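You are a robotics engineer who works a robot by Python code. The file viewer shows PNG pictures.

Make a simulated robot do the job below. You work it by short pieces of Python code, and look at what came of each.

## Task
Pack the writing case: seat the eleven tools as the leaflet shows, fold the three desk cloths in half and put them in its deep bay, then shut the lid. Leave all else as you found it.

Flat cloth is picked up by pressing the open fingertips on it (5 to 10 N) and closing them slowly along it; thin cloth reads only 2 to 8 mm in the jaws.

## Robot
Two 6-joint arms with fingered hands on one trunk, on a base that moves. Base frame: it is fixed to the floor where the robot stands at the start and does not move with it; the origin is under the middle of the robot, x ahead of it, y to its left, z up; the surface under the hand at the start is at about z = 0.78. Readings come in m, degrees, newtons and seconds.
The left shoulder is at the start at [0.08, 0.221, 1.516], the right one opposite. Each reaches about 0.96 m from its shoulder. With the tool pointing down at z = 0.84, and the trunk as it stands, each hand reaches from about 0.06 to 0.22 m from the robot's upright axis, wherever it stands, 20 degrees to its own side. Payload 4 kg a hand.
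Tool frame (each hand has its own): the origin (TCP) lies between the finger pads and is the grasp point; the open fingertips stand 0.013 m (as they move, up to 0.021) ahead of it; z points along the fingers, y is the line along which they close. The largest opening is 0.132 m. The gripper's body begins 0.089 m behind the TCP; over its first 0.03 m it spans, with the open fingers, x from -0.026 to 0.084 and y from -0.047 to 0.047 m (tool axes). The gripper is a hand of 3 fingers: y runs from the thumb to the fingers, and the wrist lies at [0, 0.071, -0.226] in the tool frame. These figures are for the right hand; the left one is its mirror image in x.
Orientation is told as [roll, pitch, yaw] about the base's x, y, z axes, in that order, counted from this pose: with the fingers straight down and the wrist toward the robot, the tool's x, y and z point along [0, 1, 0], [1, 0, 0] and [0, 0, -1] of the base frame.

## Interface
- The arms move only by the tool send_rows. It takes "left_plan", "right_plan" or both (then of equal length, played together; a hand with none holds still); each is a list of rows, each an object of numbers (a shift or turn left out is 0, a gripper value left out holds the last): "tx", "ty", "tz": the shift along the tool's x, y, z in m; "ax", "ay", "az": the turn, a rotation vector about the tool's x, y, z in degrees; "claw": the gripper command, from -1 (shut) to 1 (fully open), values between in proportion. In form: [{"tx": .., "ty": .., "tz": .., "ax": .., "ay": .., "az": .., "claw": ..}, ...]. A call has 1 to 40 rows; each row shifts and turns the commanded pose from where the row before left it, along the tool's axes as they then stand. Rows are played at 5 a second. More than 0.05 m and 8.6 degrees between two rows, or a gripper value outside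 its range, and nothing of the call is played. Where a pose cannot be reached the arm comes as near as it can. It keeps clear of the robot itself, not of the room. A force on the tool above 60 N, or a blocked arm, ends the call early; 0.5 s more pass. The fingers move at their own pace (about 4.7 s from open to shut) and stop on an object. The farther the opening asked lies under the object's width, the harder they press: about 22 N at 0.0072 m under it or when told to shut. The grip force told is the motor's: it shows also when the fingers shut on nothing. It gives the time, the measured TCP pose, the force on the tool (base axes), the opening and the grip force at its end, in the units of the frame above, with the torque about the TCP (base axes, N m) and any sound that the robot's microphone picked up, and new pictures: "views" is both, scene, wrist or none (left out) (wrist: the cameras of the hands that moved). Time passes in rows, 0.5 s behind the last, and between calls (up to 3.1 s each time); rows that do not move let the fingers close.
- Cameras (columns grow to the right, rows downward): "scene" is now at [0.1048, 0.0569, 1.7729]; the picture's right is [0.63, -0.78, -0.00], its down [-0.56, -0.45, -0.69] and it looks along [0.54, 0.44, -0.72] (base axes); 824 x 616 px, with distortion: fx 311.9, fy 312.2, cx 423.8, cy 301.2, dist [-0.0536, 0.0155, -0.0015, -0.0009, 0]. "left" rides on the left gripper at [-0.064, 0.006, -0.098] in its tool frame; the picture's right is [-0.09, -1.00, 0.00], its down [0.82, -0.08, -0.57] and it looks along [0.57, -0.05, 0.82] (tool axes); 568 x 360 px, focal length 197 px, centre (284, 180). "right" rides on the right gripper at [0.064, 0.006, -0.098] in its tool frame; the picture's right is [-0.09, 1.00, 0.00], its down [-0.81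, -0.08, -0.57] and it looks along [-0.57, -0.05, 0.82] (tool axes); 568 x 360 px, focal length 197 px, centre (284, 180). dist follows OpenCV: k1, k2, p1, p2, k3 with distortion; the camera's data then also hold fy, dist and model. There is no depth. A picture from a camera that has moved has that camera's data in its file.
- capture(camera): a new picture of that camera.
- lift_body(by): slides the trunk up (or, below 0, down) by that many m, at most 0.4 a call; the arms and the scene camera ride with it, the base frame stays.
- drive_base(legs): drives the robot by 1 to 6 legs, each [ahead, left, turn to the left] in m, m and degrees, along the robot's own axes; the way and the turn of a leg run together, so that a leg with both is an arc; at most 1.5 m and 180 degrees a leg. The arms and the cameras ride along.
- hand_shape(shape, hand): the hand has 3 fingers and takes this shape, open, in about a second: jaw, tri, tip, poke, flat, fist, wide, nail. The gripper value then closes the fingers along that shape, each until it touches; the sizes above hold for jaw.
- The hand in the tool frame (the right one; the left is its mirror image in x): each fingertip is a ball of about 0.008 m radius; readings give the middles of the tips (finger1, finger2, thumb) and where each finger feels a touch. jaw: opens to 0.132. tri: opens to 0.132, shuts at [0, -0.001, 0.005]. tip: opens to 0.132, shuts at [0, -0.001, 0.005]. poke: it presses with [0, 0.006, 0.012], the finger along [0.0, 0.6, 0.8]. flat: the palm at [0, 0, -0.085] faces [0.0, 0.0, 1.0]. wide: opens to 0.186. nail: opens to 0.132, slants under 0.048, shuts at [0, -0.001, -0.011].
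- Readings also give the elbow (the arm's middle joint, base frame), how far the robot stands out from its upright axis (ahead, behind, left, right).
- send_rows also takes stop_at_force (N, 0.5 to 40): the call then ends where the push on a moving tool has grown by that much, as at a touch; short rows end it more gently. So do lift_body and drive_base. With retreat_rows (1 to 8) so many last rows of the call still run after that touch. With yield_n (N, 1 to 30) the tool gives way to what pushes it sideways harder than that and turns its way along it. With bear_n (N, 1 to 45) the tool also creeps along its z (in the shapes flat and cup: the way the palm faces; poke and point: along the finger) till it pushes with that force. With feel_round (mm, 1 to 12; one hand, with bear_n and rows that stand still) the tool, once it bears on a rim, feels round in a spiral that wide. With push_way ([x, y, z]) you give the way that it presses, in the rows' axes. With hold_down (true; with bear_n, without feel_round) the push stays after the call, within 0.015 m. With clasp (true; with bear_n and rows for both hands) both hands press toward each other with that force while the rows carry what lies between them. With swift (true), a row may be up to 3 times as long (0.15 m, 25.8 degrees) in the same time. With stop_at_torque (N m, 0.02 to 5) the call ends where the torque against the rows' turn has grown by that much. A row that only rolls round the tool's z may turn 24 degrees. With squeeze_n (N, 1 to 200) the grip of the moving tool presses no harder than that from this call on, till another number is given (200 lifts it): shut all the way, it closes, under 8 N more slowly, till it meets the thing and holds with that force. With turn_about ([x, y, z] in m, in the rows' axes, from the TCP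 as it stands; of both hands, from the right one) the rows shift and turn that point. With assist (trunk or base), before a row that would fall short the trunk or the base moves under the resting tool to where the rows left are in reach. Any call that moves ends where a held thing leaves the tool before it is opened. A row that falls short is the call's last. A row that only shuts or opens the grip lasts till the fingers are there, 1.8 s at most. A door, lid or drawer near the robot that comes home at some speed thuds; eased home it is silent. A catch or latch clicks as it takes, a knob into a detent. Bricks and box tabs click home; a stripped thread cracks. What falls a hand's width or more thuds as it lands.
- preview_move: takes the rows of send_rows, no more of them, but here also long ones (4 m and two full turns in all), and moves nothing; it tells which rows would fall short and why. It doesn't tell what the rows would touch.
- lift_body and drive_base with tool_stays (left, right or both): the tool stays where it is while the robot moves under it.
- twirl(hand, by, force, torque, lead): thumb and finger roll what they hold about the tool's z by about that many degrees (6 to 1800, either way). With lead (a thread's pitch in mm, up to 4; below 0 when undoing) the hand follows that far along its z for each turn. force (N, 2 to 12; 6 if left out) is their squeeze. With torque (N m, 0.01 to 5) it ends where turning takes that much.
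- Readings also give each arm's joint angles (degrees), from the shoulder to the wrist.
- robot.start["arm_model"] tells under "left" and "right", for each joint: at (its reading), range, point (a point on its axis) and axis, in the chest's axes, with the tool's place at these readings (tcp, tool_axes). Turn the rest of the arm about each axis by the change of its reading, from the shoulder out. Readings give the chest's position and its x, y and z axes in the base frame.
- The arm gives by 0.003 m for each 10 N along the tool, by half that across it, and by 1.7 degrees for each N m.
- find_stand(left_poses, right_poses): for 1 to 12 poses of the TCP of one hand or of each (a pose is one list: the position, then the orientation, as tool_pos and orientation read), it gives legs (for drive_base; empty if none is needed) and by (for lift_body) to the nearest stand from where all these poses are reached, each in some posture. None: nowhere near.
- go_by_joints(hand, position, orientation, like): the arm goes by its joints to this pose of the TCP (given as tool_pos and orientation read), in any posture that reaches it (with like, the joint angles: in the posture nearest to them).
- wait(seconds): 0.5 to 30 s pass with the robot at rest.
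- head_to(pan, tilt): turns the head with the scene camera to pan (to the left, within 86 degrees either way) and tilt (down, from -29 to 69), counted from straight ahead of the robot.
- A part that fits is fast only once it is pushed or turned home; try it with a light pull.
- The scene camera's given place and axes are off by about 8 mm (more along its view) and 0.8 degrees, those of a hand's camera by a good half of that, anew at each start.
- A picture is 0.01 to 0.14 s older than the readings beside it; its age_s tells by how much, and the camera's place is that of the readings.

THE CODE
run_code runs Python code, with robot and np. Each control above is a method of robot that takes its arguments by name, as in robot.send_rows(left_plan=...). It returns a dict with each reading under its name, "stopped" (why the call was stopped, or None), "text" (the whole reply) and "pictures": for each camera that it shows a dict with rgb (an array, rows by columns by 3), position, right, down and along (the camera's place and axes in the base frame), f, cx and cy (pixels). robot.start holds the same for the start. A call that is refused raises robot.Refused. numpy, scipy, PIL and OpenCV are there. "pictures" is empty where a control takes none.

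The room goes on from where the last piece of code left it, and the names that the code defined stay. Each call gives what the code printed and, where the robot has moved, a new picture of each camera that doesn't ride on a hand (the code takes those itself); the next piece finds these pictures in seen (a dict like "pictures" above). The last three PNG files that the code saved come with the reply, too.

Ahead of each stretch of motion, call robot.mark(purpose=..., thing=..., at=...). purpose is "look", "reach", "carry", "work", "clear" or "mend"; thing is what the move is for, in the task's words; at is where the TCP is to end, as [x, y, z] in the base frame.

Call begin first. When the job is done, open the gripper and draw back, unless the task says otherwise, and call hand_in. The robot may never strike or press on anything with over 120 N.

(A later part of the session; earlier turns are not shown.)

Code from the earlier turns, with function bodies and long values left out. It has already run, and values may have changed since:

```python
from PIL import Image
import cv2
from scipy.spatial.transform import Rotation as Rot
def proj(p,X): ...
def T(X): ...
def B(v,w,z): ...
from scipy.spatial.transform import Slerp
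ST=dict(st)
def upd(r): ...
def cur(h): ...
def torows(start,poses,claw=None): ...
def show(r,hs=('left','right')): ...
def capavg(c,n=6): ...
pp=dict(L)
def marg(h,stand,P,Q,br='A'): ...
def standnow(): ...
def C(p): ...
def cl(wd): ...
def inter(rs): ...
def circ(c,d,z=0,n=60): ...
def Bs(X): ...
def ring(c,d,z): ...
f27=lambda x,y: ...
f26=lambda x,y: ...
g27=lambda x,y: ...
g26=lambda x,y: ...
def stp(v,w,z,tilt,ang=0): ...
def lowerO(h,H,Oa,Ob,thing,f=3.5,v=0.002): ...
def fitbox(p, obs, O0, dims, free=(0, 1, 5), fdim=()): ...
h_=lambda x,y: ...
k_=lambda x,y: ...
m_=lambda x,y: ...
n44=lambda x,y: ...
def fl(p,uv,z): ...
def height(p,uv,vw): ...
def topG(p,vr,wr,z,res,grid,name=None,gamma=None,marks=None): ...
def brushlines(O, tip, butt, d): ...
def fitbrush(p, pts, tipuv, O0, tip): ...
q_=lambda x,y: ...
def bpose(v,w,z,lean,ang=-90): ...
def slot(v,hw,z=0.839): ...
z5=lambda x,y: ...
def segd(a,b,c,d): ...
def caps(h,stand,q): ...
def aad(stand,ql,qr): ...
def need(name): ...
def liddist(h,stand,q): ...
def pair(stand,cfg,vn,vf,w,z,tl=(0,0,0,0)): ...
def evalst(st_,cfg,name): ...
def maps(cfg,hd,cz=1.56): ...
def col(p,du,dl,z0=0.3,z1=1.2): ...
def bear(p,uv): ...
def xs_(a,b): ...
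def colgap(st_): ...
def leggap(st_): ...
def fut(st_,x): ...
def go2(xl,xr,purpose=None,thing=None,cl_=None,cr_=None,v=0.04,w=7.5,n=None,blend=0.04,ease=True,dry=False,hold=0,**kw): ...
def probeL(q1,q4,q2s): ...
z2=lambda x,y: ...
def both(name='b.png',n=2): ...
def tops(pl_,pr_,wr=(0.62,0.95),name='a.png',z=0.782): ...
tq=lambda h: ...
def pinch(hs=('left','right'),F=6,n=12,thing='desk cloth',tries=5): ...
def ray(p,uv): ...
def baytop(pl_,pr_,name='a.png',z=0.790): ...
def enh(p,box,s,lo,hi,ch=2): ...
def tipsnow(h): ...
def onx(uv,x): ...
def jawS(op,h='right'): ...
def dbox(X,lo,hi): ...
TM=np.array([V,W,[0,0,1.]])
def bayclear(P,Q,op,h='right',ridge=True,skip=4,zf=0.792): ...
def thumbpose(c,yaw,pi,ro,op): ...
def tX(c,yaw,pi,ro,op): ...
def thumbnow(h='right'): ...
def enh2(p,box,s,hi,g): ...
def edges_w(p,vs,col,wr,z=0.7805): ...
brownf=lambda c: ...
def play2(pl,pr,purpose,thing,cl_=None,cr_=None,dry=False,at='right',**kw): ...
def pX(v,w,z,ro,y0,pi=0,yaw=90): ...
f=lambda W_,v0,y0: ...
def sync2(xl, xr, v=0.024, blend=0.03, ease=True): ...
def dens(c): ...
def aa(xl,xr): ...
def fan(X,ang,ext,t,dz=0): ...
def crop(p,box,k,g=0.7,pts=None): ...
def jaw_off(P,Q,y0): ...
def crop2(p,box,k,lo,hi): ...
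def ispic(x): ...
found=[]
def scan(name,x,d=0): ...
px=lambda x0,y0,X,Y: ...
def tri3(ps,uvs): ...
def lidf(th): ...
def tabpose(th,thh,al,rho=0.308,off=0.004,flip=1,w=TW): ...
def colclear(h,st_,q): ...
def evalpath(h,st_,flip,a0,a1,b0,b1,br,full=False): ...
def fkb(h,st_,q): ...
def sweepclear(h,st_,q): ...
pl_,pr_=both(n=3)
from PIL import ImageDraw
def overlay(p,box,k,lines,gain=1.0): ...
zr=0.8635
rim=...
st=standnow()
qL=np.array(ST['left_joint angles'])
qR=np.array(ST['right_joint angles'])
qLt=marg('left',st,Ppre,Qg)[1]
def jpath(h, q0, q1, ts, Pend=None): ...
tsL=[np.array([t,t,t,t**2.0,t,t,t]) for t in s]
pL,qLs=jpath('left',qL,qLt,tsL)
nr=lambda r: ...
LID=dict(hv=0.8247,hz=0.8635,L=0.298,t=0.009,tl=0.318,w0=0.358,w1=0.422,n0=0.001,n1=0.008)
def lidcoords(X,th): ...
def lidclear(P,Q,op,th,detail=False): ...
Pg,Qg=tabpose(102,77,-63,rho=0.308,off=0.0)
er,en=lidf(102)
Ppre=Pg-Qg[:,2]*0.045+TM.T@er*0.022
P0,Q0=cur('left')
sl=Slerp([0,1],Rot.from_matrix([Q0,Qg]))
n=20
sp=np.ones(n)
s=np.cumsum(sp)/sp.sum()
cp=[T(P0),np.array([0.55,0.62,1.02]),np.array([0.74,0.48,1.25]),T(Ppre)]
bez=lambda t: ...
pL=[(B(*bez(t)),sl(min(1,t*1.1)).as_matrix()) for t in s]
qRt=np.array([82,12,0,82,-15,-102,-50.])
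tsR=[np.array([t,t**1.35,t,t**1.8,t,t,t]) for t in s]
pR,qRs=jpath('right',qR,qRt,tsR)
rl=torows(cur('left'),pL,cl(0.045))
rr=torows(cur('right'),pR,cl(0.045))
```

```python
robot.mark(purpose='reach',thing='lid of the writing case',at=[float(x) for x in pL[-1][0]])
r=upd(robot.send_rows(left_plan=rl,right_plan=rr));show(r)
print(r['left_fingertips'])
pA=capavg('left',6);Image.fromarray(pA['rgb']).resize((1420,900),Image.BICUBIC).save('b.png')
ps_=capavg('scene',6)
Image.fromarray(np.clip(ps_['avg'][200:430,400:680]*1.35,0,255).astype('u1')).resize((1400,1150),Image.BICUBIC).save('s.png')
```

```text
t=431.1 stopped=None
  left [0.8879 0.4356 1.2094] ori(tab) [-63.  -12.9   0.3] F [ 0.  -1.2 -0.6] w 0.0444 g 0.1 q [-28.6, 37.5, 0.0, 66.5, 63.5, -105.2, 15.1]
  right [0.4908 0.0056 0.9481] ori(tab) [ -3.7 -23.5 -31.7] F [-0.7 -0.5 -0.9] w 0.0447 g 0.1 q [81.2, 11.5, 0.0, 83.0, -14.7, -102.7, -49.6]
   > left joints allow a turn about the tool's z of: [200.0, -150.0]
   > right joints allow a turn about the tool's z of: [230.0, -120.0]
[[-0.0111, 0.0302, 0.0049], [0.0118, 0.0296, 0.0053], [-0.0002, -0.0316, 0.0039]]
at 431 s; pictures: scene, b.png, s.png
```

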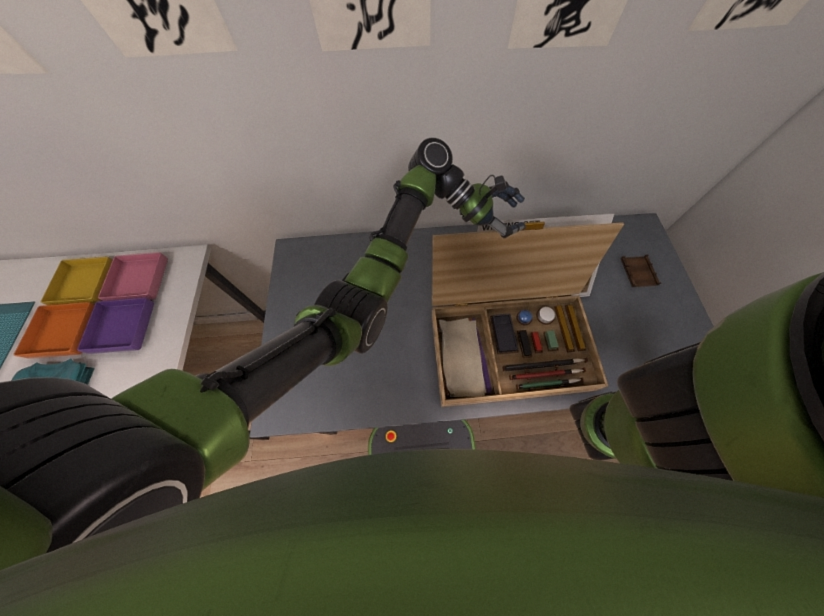

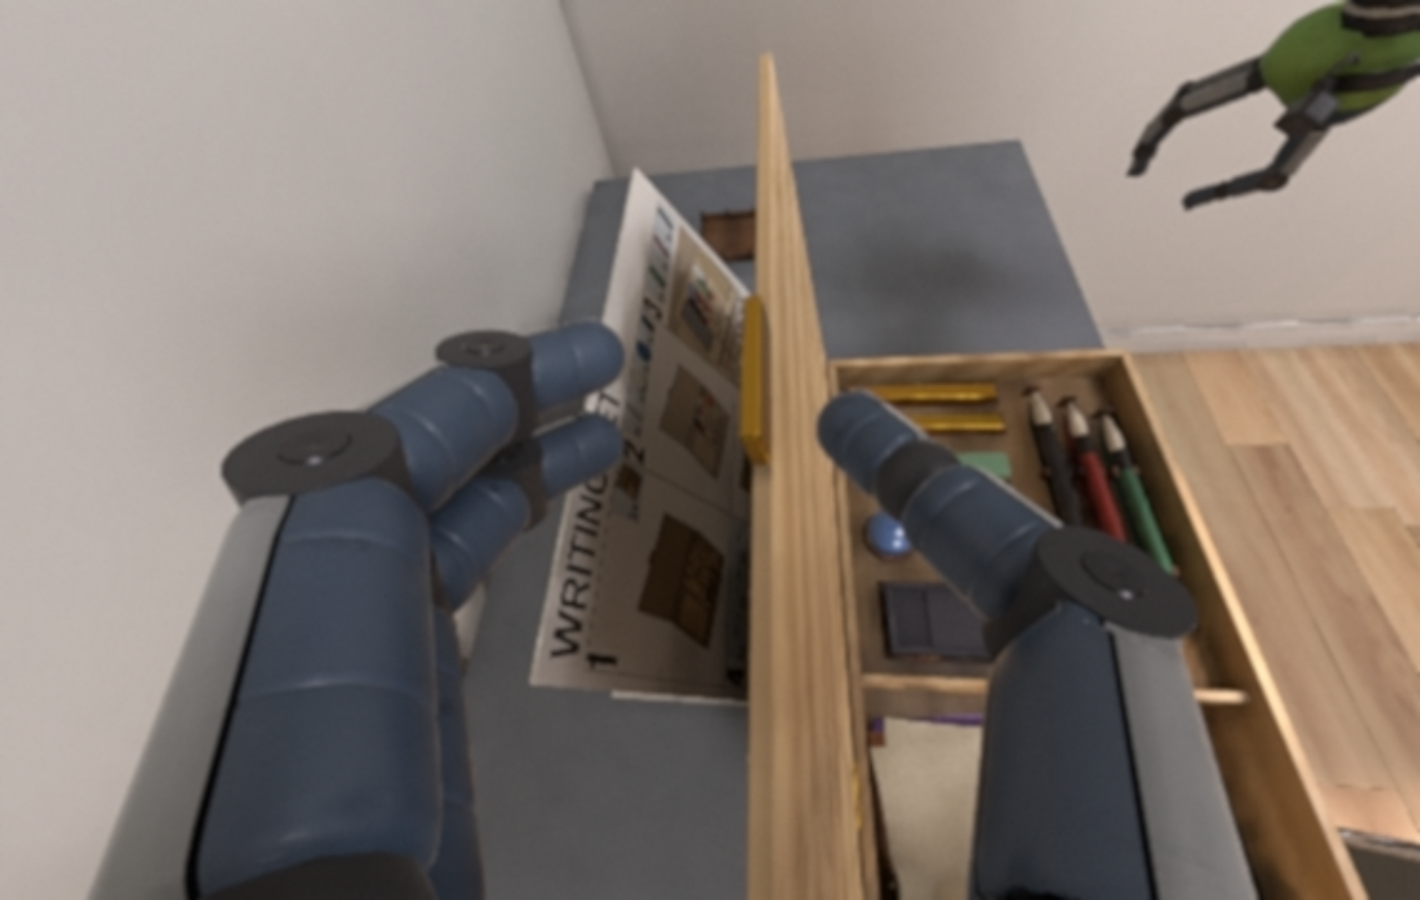

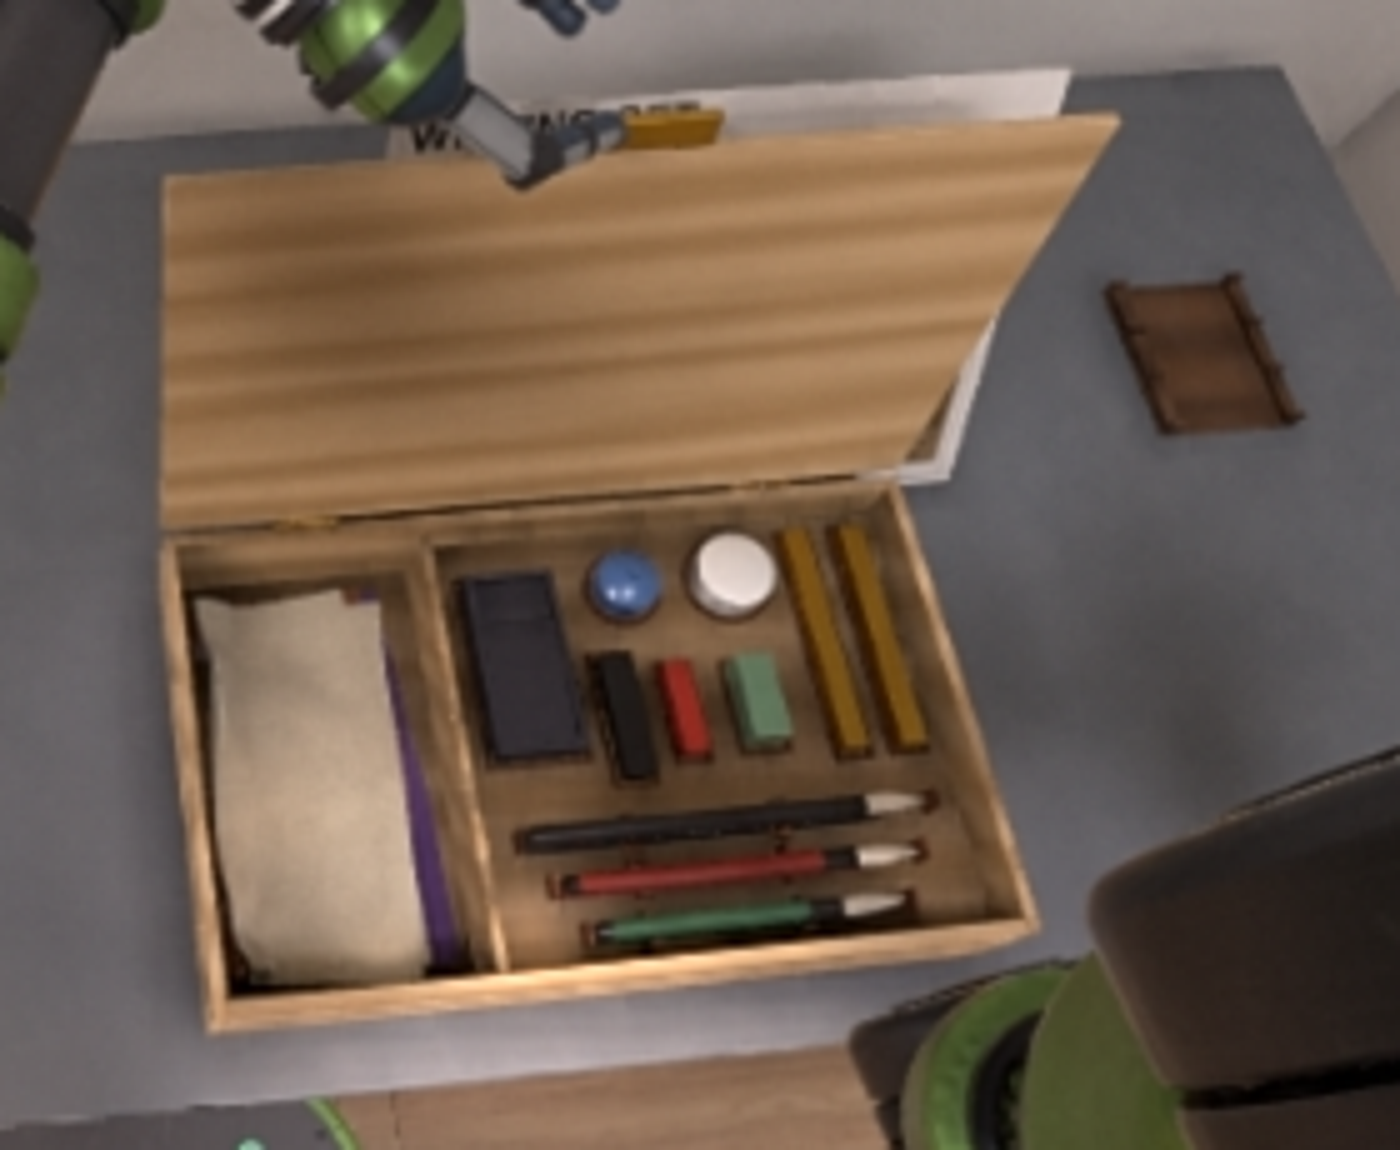

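```python
import os,glob
print(sorted(glob.glob('*.png'),key=os.path.getmtime))
def lidlines(th):
    er,en=lidf(th);o=np.array([LID['hv'],0,LID['hz']]);P=lambda r,n,w:o+r*er+n*en+np.array([0,w,0])
    L=[(P(LID['L'],0,0.143),P(LID['L'],0,0.63),'red'),(P(LID['L'],LID['t'],0.143),P(LID['L'],LID['t'],0.63),'blue'),(P(0,0,0.143),P(LID['L'],0,0.143),'red')]
    for n_,c in ((LID['n0'],'lime'),(LID['n1'],'cyan')):
        L+=[(P(LID['tl'],n_,LID['w0']),P(LID['tl'],n_,LID['w1']),c),(P(LID['tl'],n_,LID['w1']),P(LID['L'],n_,LID['w1']),c),(P(LID['tl'],n_,LID['w0']),P(LID['L'],n_,LID['w0']),c)]
    return L
a=overlay(pA,(270,10,370,210),6,lidlines(102),1.15);b=overlay(pA,(270,10,370,210),6,[],1.15)
I=Image.new('RGB',(1200,1200));I.paste(a,(0,0));I.paste(b,(600,0));I.save('a.png')
overlay(pA,(270,100,568,360),4,rim+lidlines(102),1.15).save('c.png')
print(T(np.array(C(pA)['position'])))
```

```text
['r2.png', 'r3.png', 't.png', 't2.png', 'r.png', 'l.png', 'a.png', 'c.png', 'b.png', 's.png']
[0.8733 0.4909 1.3046]
at 431 s; pictures: a.png, c.png
```

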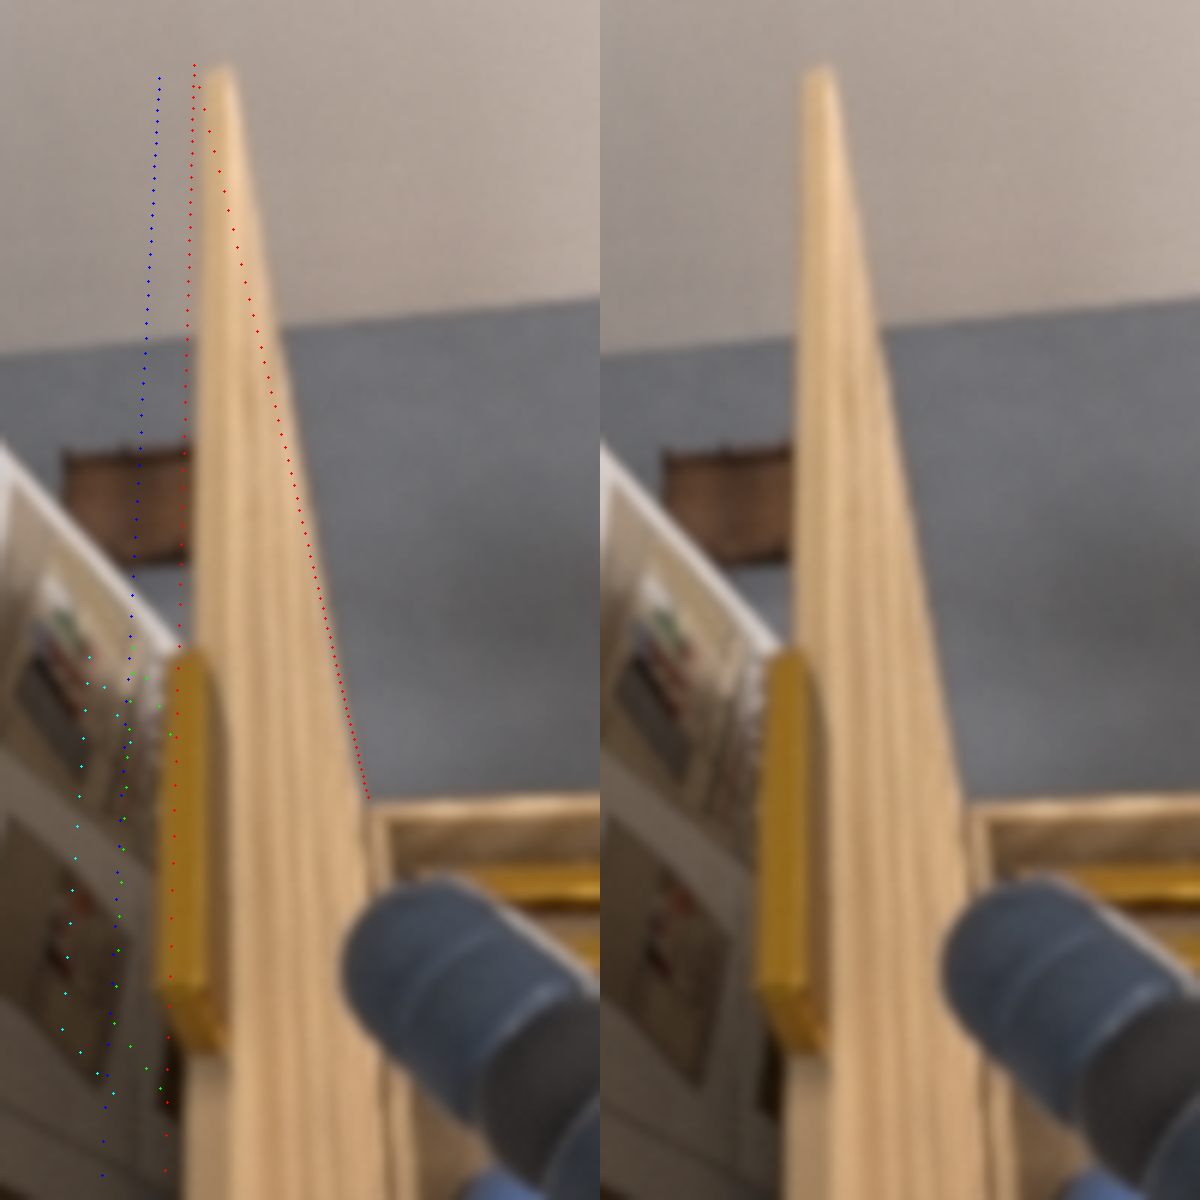

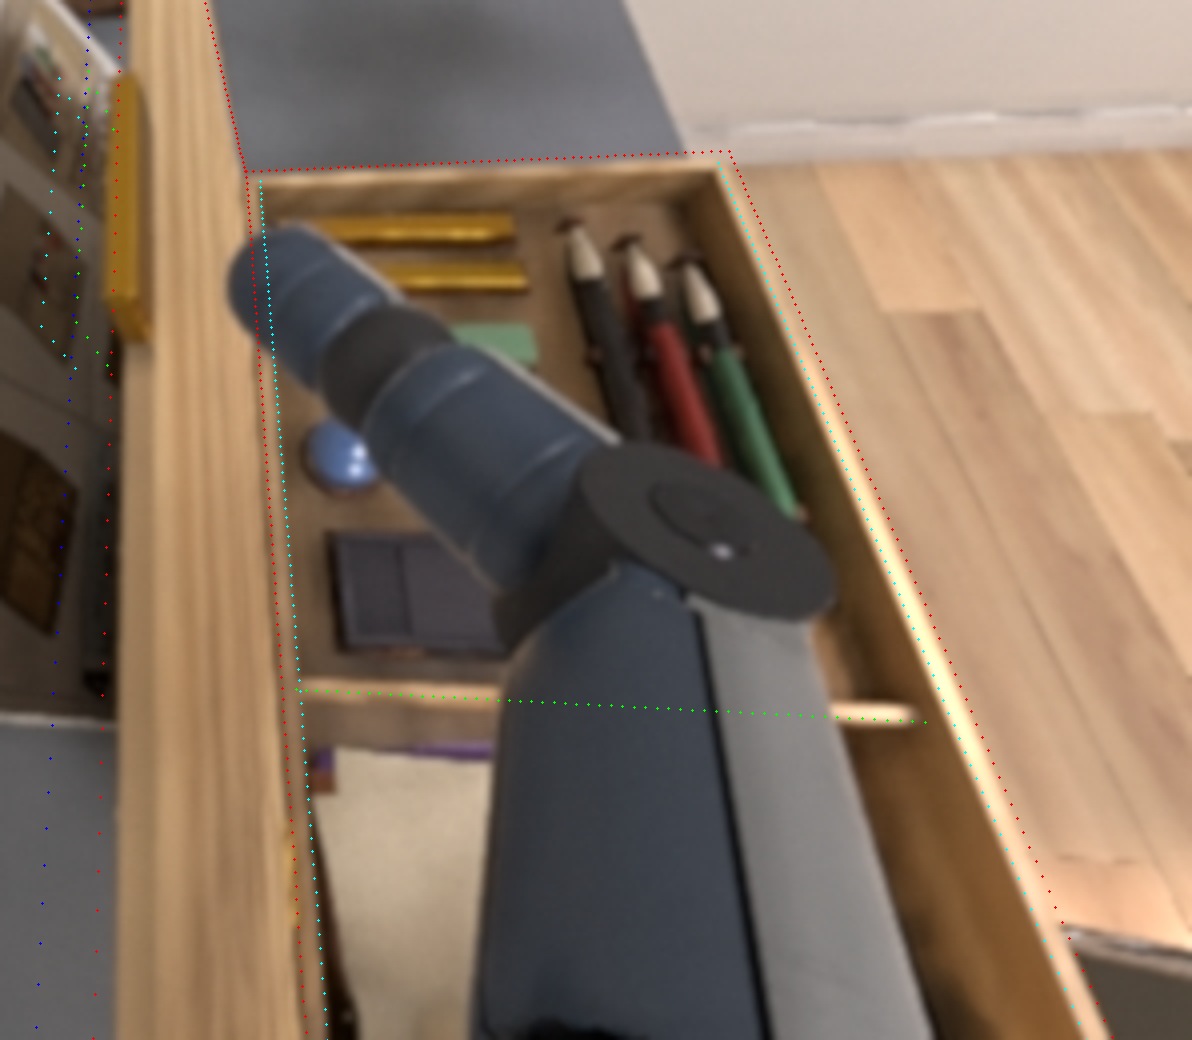

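```python
from scipy.optimize import least_squares
pc=C(pA);uv=lambda X,Y:np.array([270+X/6-0.5,10+Y/6-0.5])
def res(x):
    th,L,t,tl,n0,n1,wc,hw,wr,wb=x
    er,en=lidf(th);o=np.array([0.8247,0,0.8635]);P=lambda r,n,w:proj(pc,np.array([B(*(o+r*er+n*en+np.array([0,w,0])))]))[0]
    e=[P(L,0,wr)-uv(232,66),P(L,t,wr)-uv(203,70),P(L,0,wb)-uv(236,1195),P(L,t,wb)-uv(185,1195),
       P(tl,n1,wc+hw)-uv(156,987),P(tl,n0,wc+hw)-uv(205,987),P(L,n0,wc+hw)-uv(226,1052),P(L,n1,wc+hw)-uv(186,1052),P(tl,n1,wc-hw)-uv(172,652),P(tl,n0,wc-hw)-uv(203,650)]
    return np.r_[np.concatenate(e),(wc-0.3885)/0.002,(hw-0.03)/0.001,(wr-0.146)/0.003,(L-0.297)/0.003]
o=least_squares(res,[100,0.297,0.008,0.317,0.001,0.007,0.388,0.03,0.146,0.45],x_scale=[1]+[0.005]*9)
print(o.x.round(4));print(o.fun.round(1))
```

```text
[100.1876   0.2971   0.0069   0.315    0.0008   0.0065   0.3871   0.0293   0.1464   0.4377]
[ 0.1 -0.5  0.3  0.4 -0.1 -0.2 -0.1  0.2  0.1  0.8 -0.8  0.   0.6 -0.5  0.7  0.1 -0.7  0.3  0.2 -0.5 -0.7 -0.7  0.1  0. ]
at 431 s; pictures: none, as the robot has not moved
```

```python
LID.update(L=0.297,t=0.007,tl=0.315,n0=0.0007,n1=0.0065,w0=0.358,w1=0.4165);TW=0.387
LC=B(0.93,0.19,0.91);best=[]
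seen_=set()
for nm,p in found:
    if 'cam' not in p: continue
    key=(p['cam'],)+tuple(np.round(p['position'],3))
    if key in seen_: continue
    seen_.add(key)
    u=proj(C(p),np.array([LC]))[0];H_,W_=p['rgb'].shape[:2];o_=T(np.array(p['position']))
    if np.isfinite(u[0]) and 5<u[0]<W_-5 and 5<u[1]<H_-5 and (LC-np.array(p['position']))@np.array(p['along'])>0:
        # is the sight line past the lid's right edge?
        t=(0.845-o_[0])/(0.93-o_[0]+1e-9);wx=o_[1]+t*(0.19-o_[1])
        if p['cam']!='scene' and (o_[0]>0.85 or wx<0.146): best.append((np.linalg.norm(LC-p['position']),nm,p));print(nm,p['cam'],o_.round(3),u.round(0))
best.sort(key=lambda x:x[0])
for i,(d,nm,p) in enumerate(best[:2]):
    Image.fromarray(p['rgb']).resize((1420,900),Image.BICUBIC).save(['a.png','c.png'][i])
```

```text
P0['left'] left [ 0.694 -0.119  1.076] [262. 283.]
LOG[3] left [0.859 0.007 1.108] [332. 212.]
pp left [ 0.694 -0.119  1.075] [261. 284.]
at 431 s; pictures: a.png, c.png
```

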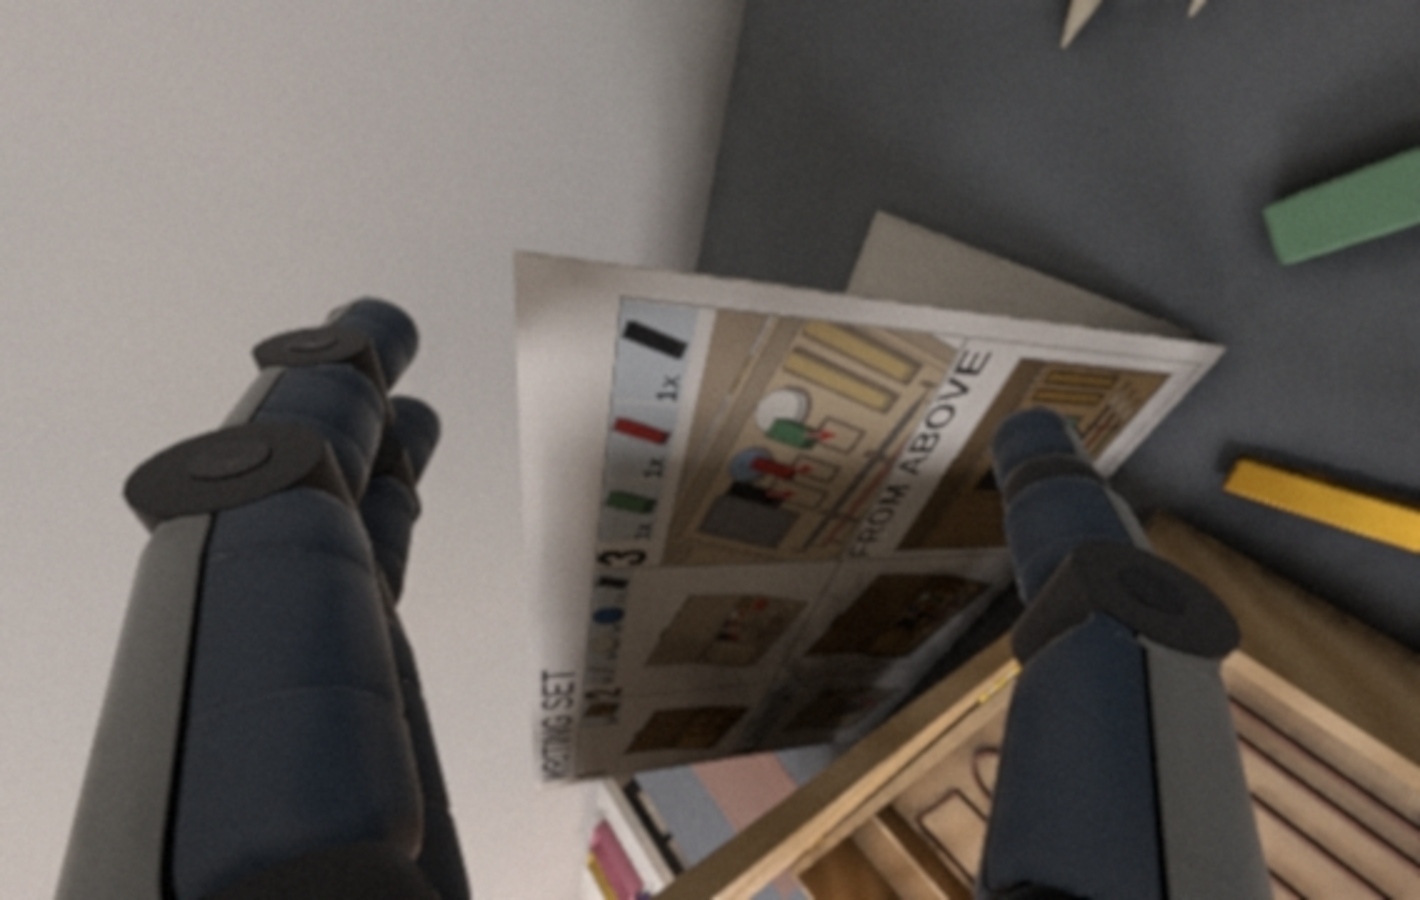

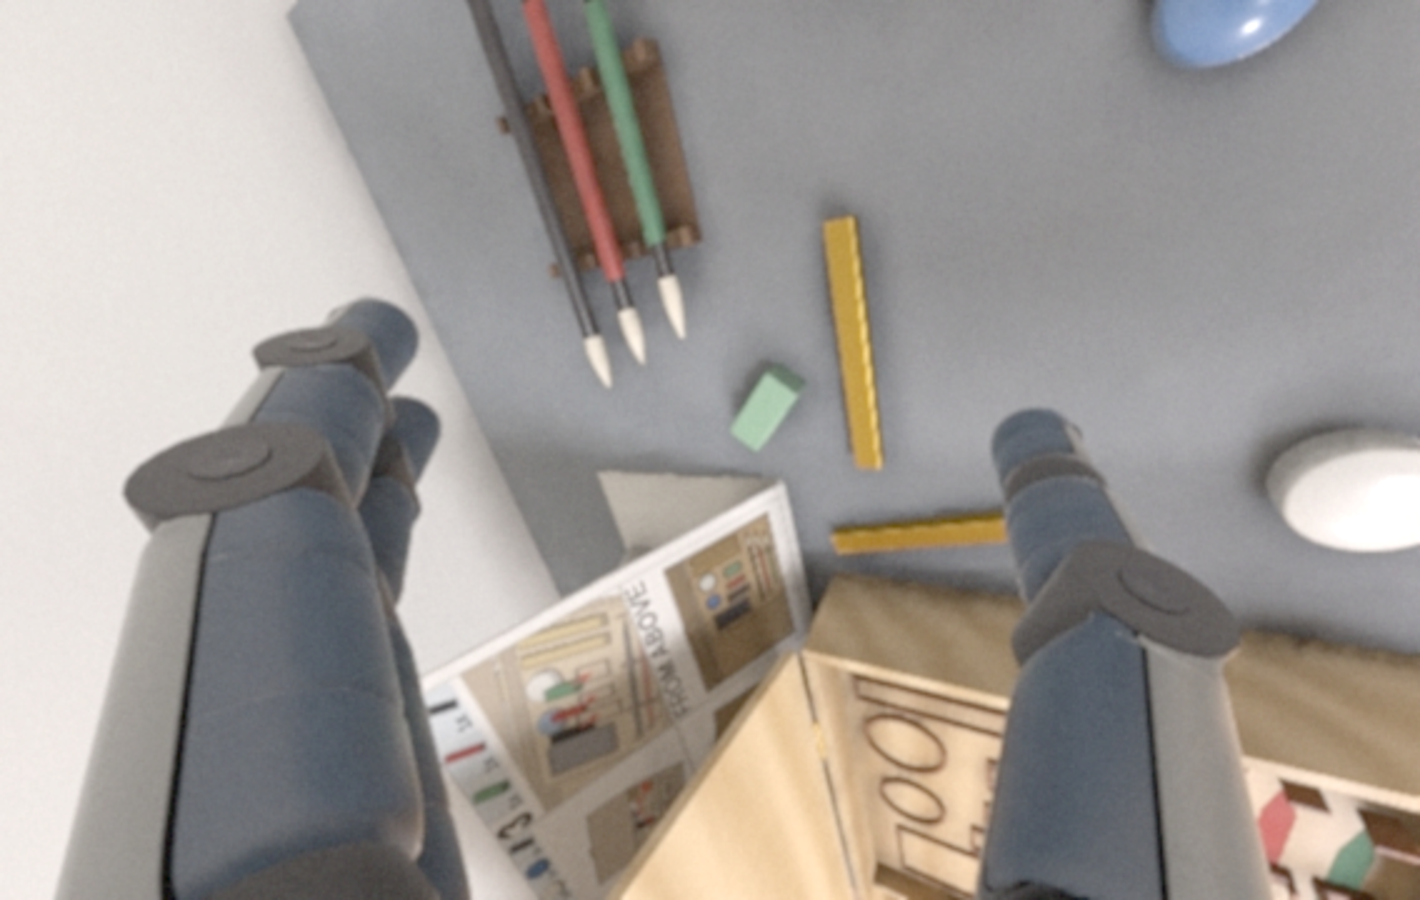

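```python
src=np.array([(708,690),(665,568),(768,513),(797,628)],'f4')/2.5-0.3
dst=np.array([(0,0),(700,0),(700,500),(0,500)],'f4')
im=pp.get('avg',pp['rgb'].astype('f4'))
wv=cv2.warpPerspective(im,cv2.getPerspectiveTransform(src,dst),(700,500),flags=cv2.INTER_CUBIC)
a=Image.fromarray(np.clip((wv-30)*1.5,0,255).astype('u1'))
b=topG(C(ps_),(0.50,0.85),(0.12,0.66),0.80,0.0007,1.0,gamma=(150,0.9))
I=Image.new('RGB',(700+b.width,max(500,b.height)));I.paste(a,(0,0));I.paste(b,(700,0));I.save('a.png')
```

```text
at 431 s; pictures: a.png
```

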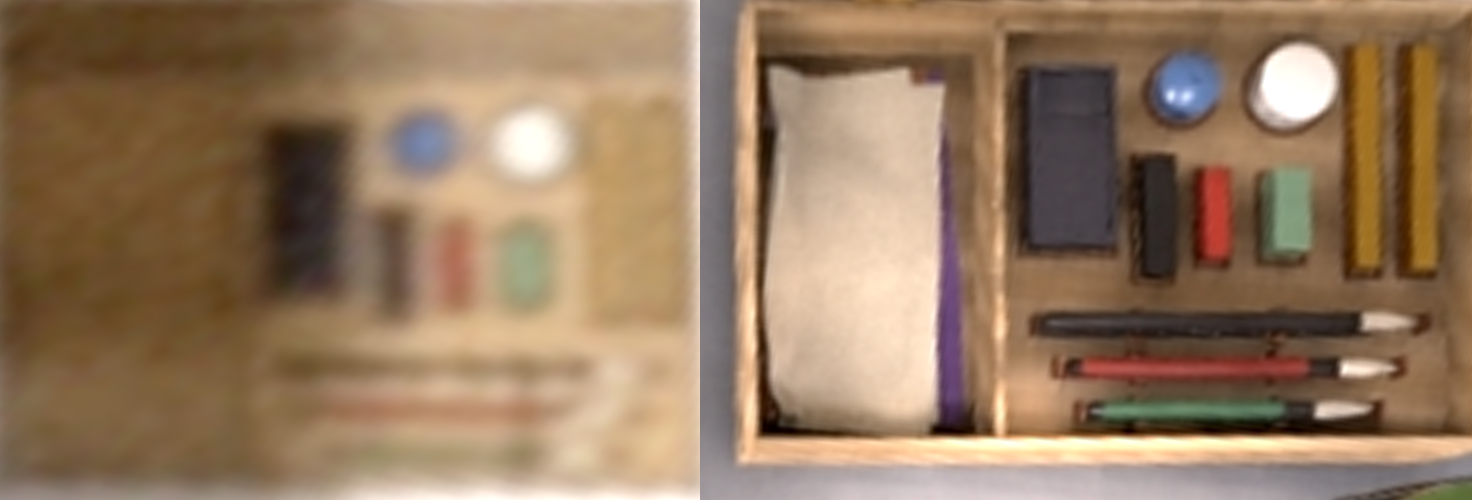

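```python
OP=0.015
def swing(th,rho=None,gap=0.0,op=OP,w=0.392):
    t=np.clip(1-th/100,0,1);beta=-24+(18+24)*t;al=-63+(-68+63)*t
    if rho is None: rho=np.interp(th,[0,8,25,70,100],[0.3085,0.308,0.305,0.303,0.301])
    _,Q=tabpose(th,th+beta,al);er,en=lidf(th)
    X=np.array([LID['hv'],w,LID['hz']])+rho*er+(LID['n0']-0.008-gap)*en
    return B(*X)-Q@np.array([0,-(op/2+0.009),0.0042]),Q
def caseclear(P,Q,op):
    S=jawS(op,'left');X=(P+S[:,:3]@Q.T)@TM.T
    d=dbox(X,np.array([0.528,0.143,0.7]),np.array([0.824,0.63,0.8635]))-S[:,3]
    tb=dbox(X,np.array([0.486,-0.35,0.74]),np.array([1.2,1.2,0.78]))-S[:,3]
    return d[0],d[1:].min(),tb.min()
qRn=np.array(ST['right_joint angles']);st=standnow()
for th in (100,90,75,60,45,30,15,8,3,0):
    P,Q=swing(th);m,q=marg('left',st,P,Q)
    print(th,T(P).round(3),'m%.0f'%m,q.round(0),{k:round(float(x)*1000,1) for k,x in lidclear(P,Q,OP,th,True).items()},np.round(caseclear(P,Q,OP),3),'aa %.3f col %.3f'%(aad(st,q,qRn),colclear('left',st,q)))
```

```text
100 [0.885 0.396 1.167] m17 [-32.  40.   0.  55.  61. -98.   8.] {'thumb': -0.1, 'thumbl': 3.5, 'f1': 11.9, 'f1l': 13.5, 'f2': 6.1, 'f2l': 9.9, 'palm': 28.3} [0.293 0.294 0.37 ] aa 0.277 col 0.286
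90 [0.832 0.396 1.172] m18 [-36.  30.   0.  74.  58. -97.  12.] {'thumb': -0.0, 'thumbl': 3.4, 'f1': 12.1, 'f1l': 14.0, 'f2': 6.7, 'f2l': 10.5, 'palm': 27.6} [0.294 0.294 0.377] aa 0.285 col 0.235
75 [0.753 0.396 1.163] m23 [-42.  17.   0.  91.  52. -92.  13.] {'thumb': -0.0, 'thumbl': 3.3, 'f1': 11.6, 'f1l': 14.3, 'f2': 7.8, 'f2l': 11.4, 'palm': 26.5} [0.282 0.282 0.366] aa 0.206 col 0.168
60 [0.679 0.396 1.134] m32 [-51.   7.   0. 100.  44. -83.  11.] {'thumb': -0.0, 'thumbl': 3.1, 'f1': 10.9, 'f1l': 13.8, 'f2': 8.9, 'f2l': 12.3, 'palm': 24.8} [0.251 0.245 0.329] aa 0.125 col 0.117
45 [0.615 0.396 1.086] m46 [-60.  -1.   0. 101.  36. -68.   8.] {'thumb': -0.0, 'thumbl': 2.9, 'f1': 9.9, 'f1l': 13.0, 'f2': 10.0, 'f2l': 13.4, 'palm': 22.6} [0.202 0.19  0.274] aa 0.066 col 0.098
30 [0.565 0.396 1.024] m38 [-69.  -5.   0.  94.  28. -51.   7.] {'thumb': 0.0, 'thumbl': 2.6, 'f1': 8.5, 'f1l': 11.9, 'f2': 11.1, 'f2l': 14.5, 'palm': 20.3} [0.138 0.121 0.204] aa 0.067 col 0.090
15 [0.532 0.396 0.951] m30 [-77.  -4.   0.  79.  21. -32.   7.] {'thumb': 0.0, 'thumbl': 2.4, 'f1': 6.7, 'f1l': 10.3, 'f2': 11.7, 'f2l': 15.3, 'palm': 19.2} [0.064 0.05  0.126] aa 0.128 col 0.080
8 [0.524 0.396 0.915] m28 [-79.  -2.   0.  69.  17. -23.   8.] {'thumb': 0.0, 'thumbl': 2.2, 'f1': 5.8, 'f1l': 9.5, 'f2': 11.9, 'f2l': 15.6, 'palm': 18.9} [0.029 0.025 0.087] aa 0.166 col 0.077
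3 [0.52  0.396 0.888] m26 [-81.   1.   0.  60.  14. -16.   9.] {'thumb': 0.0, 'thumbl': 2.2, 'f1': 5.1, 'f1l': 8.8, 'f2': 12.0, 'f2l': 15.7, 'palm': 18.2} [0.006 0.007 0.059] aa 0.190 col 0.075
0 [0.52  0.396 0.872] m25 [-81.   3.   0.  54.  12. -11.  10.] {'thumb': 0.0, 'thumbl': 2.1, 'f1': 4.6, 'f1l': 8.3, 'f2': 12.0, 'f2l': 15.7, 'palm': 17.7} [0.004 0.006 0.042] aa 0.203 col 0.074
at 431 s; pictures: none, as the robot has not moved
```

```python
OP=0.013
Pa,Qa=swing(100.1,gap=0.0015);P0,Q0=cur('left');sl=Slerp([0,1],Rot.from_matrix([Q0,Qa]))
s=np.cumsum([0.6,1,1,0.9,0.6,0.3]);s/=s[-1]
ps=[(P0+(Pa-P0)*t,sl(t).as_matrix()) for t in s]
print([round(lidclear(*p,0.023,100.1),4) for p in ps])
rows=torows(cur('left'),ps,cl(0.023));t=robot.preview_move(left_plan=rows)['text'];print(t[:40])
if 'fall short' not in t:
    robot.mark(purpose='reach',thing='lid of the writing case',at=[float(x) for x in Pa])
    r=upd(robot.send_rows(left_plan=rows));show(r,('left',));print(r['left_fingertips'],T(cur('left')[0]-Pa).round(4))
    pB=capavg('left',6);Image.fromarray(pB['rgb']).resize((1420,900),Image.BICUBIC).save('b.png')
    a=overlay(pB,(250,60,370,220),6,lidlines(100.15),1.15);a.save('a.png')
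```

```text
[np.float64(0.0204), np.float64(0.0114), np.float64(0.0069), np.float64(0.0059), np.float64(0.0054), np.float64(0.0046)]
every row is in reach
left fingertips at
t=432.8 stopped=None
  left [0.884  0.3959 1.1675] ori(tab) [-63.1 -14.1  -0.3] F [-0.  -1.1  0.1] w 0.0232 g 0.0 q [-32.1, 40.4, 0.0, 54.5, 60.8, -98.0, 7.1]
   > left joints allow a turn about the tool's z of: [180.0, -150.0]
[[-0.0121, 0.0199, 0.0057], [0.0109, 0.0192, 0.0049], [-0.0003, -0.0203, 0.0044]] [-0.0004  0.0002  0.0003]
at 433 s; pictures: scene, b.png, a.png
```

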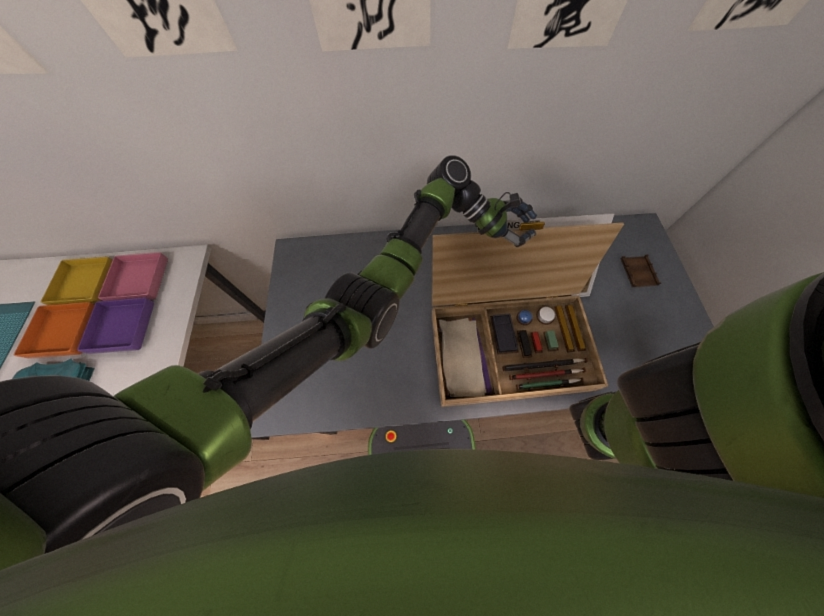

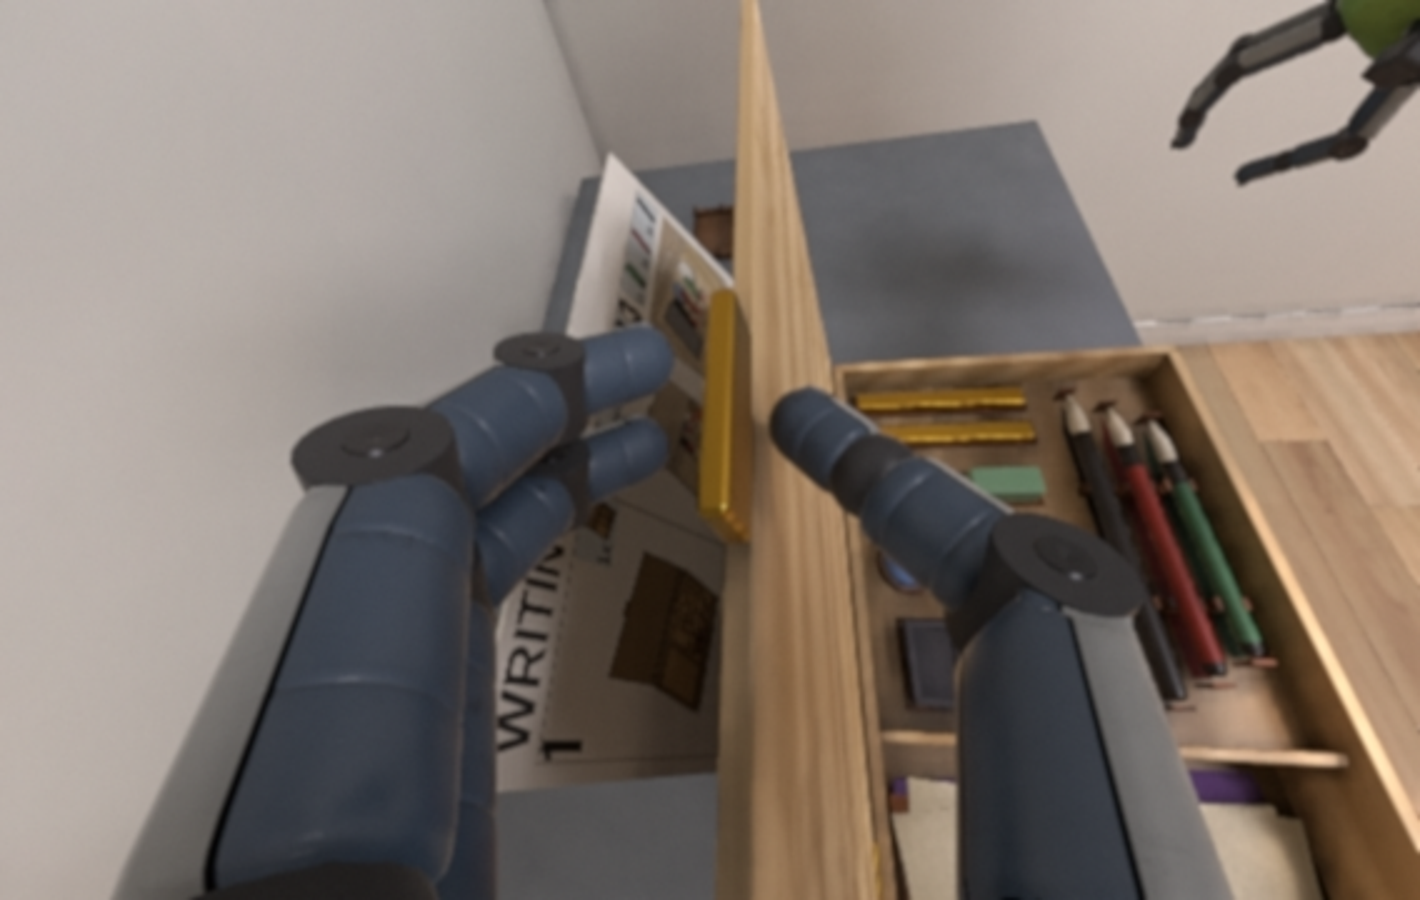

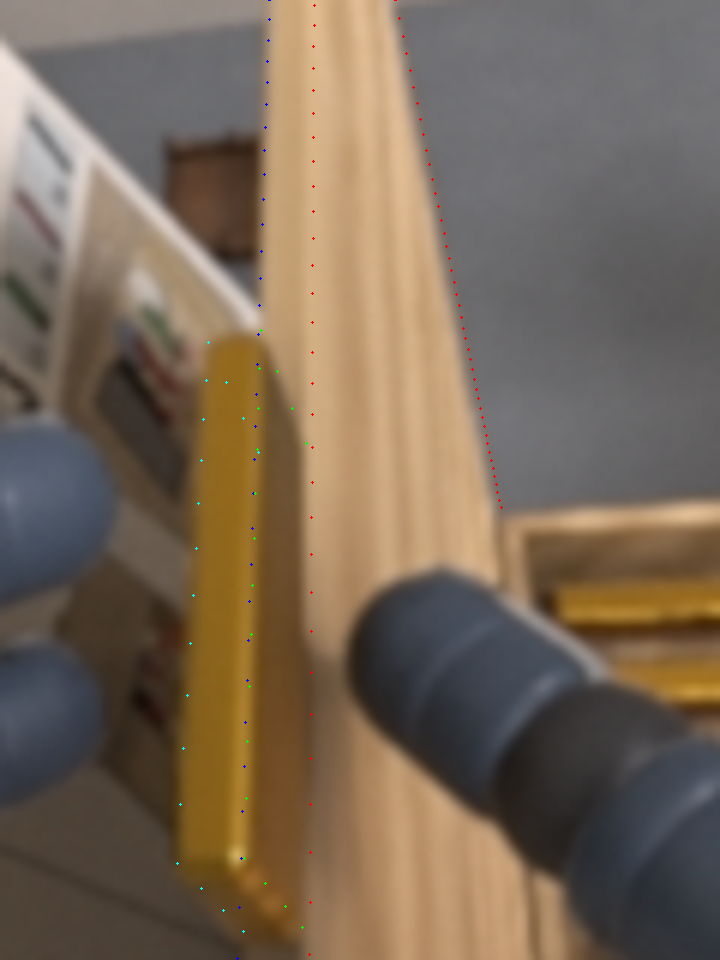

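```python
ths=[100,99,97,94,90,86,82.5,80]
ps=[swing(t,gap=np.interp(t,[80,94,100],[0,0.0005,0.0015])) for t in ths]
rows=torows(cur('left'),ps,cl(OP));t=robot.preview_move(left_plan=rows)['text'];print(t[:40])
if 'fall short' not in t:
    robot.mark(purpose='work',thing='lid of the writing case',at=[float(x) for x in ps[-1][0]])
    r=upd(robot.send_rows(left_plan=rows));show(r,('left',));print(r['left_fingertips'],T(cur('left')[0]-ps[-1][0]).round(4),tq('left'))
    pB=capavg('left',4);overlay(pB,(130,0,568,360),3,lidlines(80)+rim,1.1).save('a.png')
```

```text
every row is in reach
left fingertips at
t=434.9 stopped=None
  left [0.7787 0.3956 1.1701] ori(tab) [-63.9 -25.8   0.2] F [ 0.1 -1.1  3. ] w 0.013 g 0.0 q [-39.7, 21.7, 0.0, 86.5, 53.9, -94.5, 13.5]
   > left_touch: [[-0.0075, 0.0111, 0.007], -, -]
   > left joints allow a turn about the tool's z of: [190.0, -150.0]
[[-0.0119, 0.0156, 0.0059], [0.0113, 0.015, 0.0056], [-0.0002, -0.0165, 0.004]] [-0.0004 -0.0001  0.0013] [ 0.093 -0.115 -0.08 ]
at 435 s; pictures: scene, a.png
```

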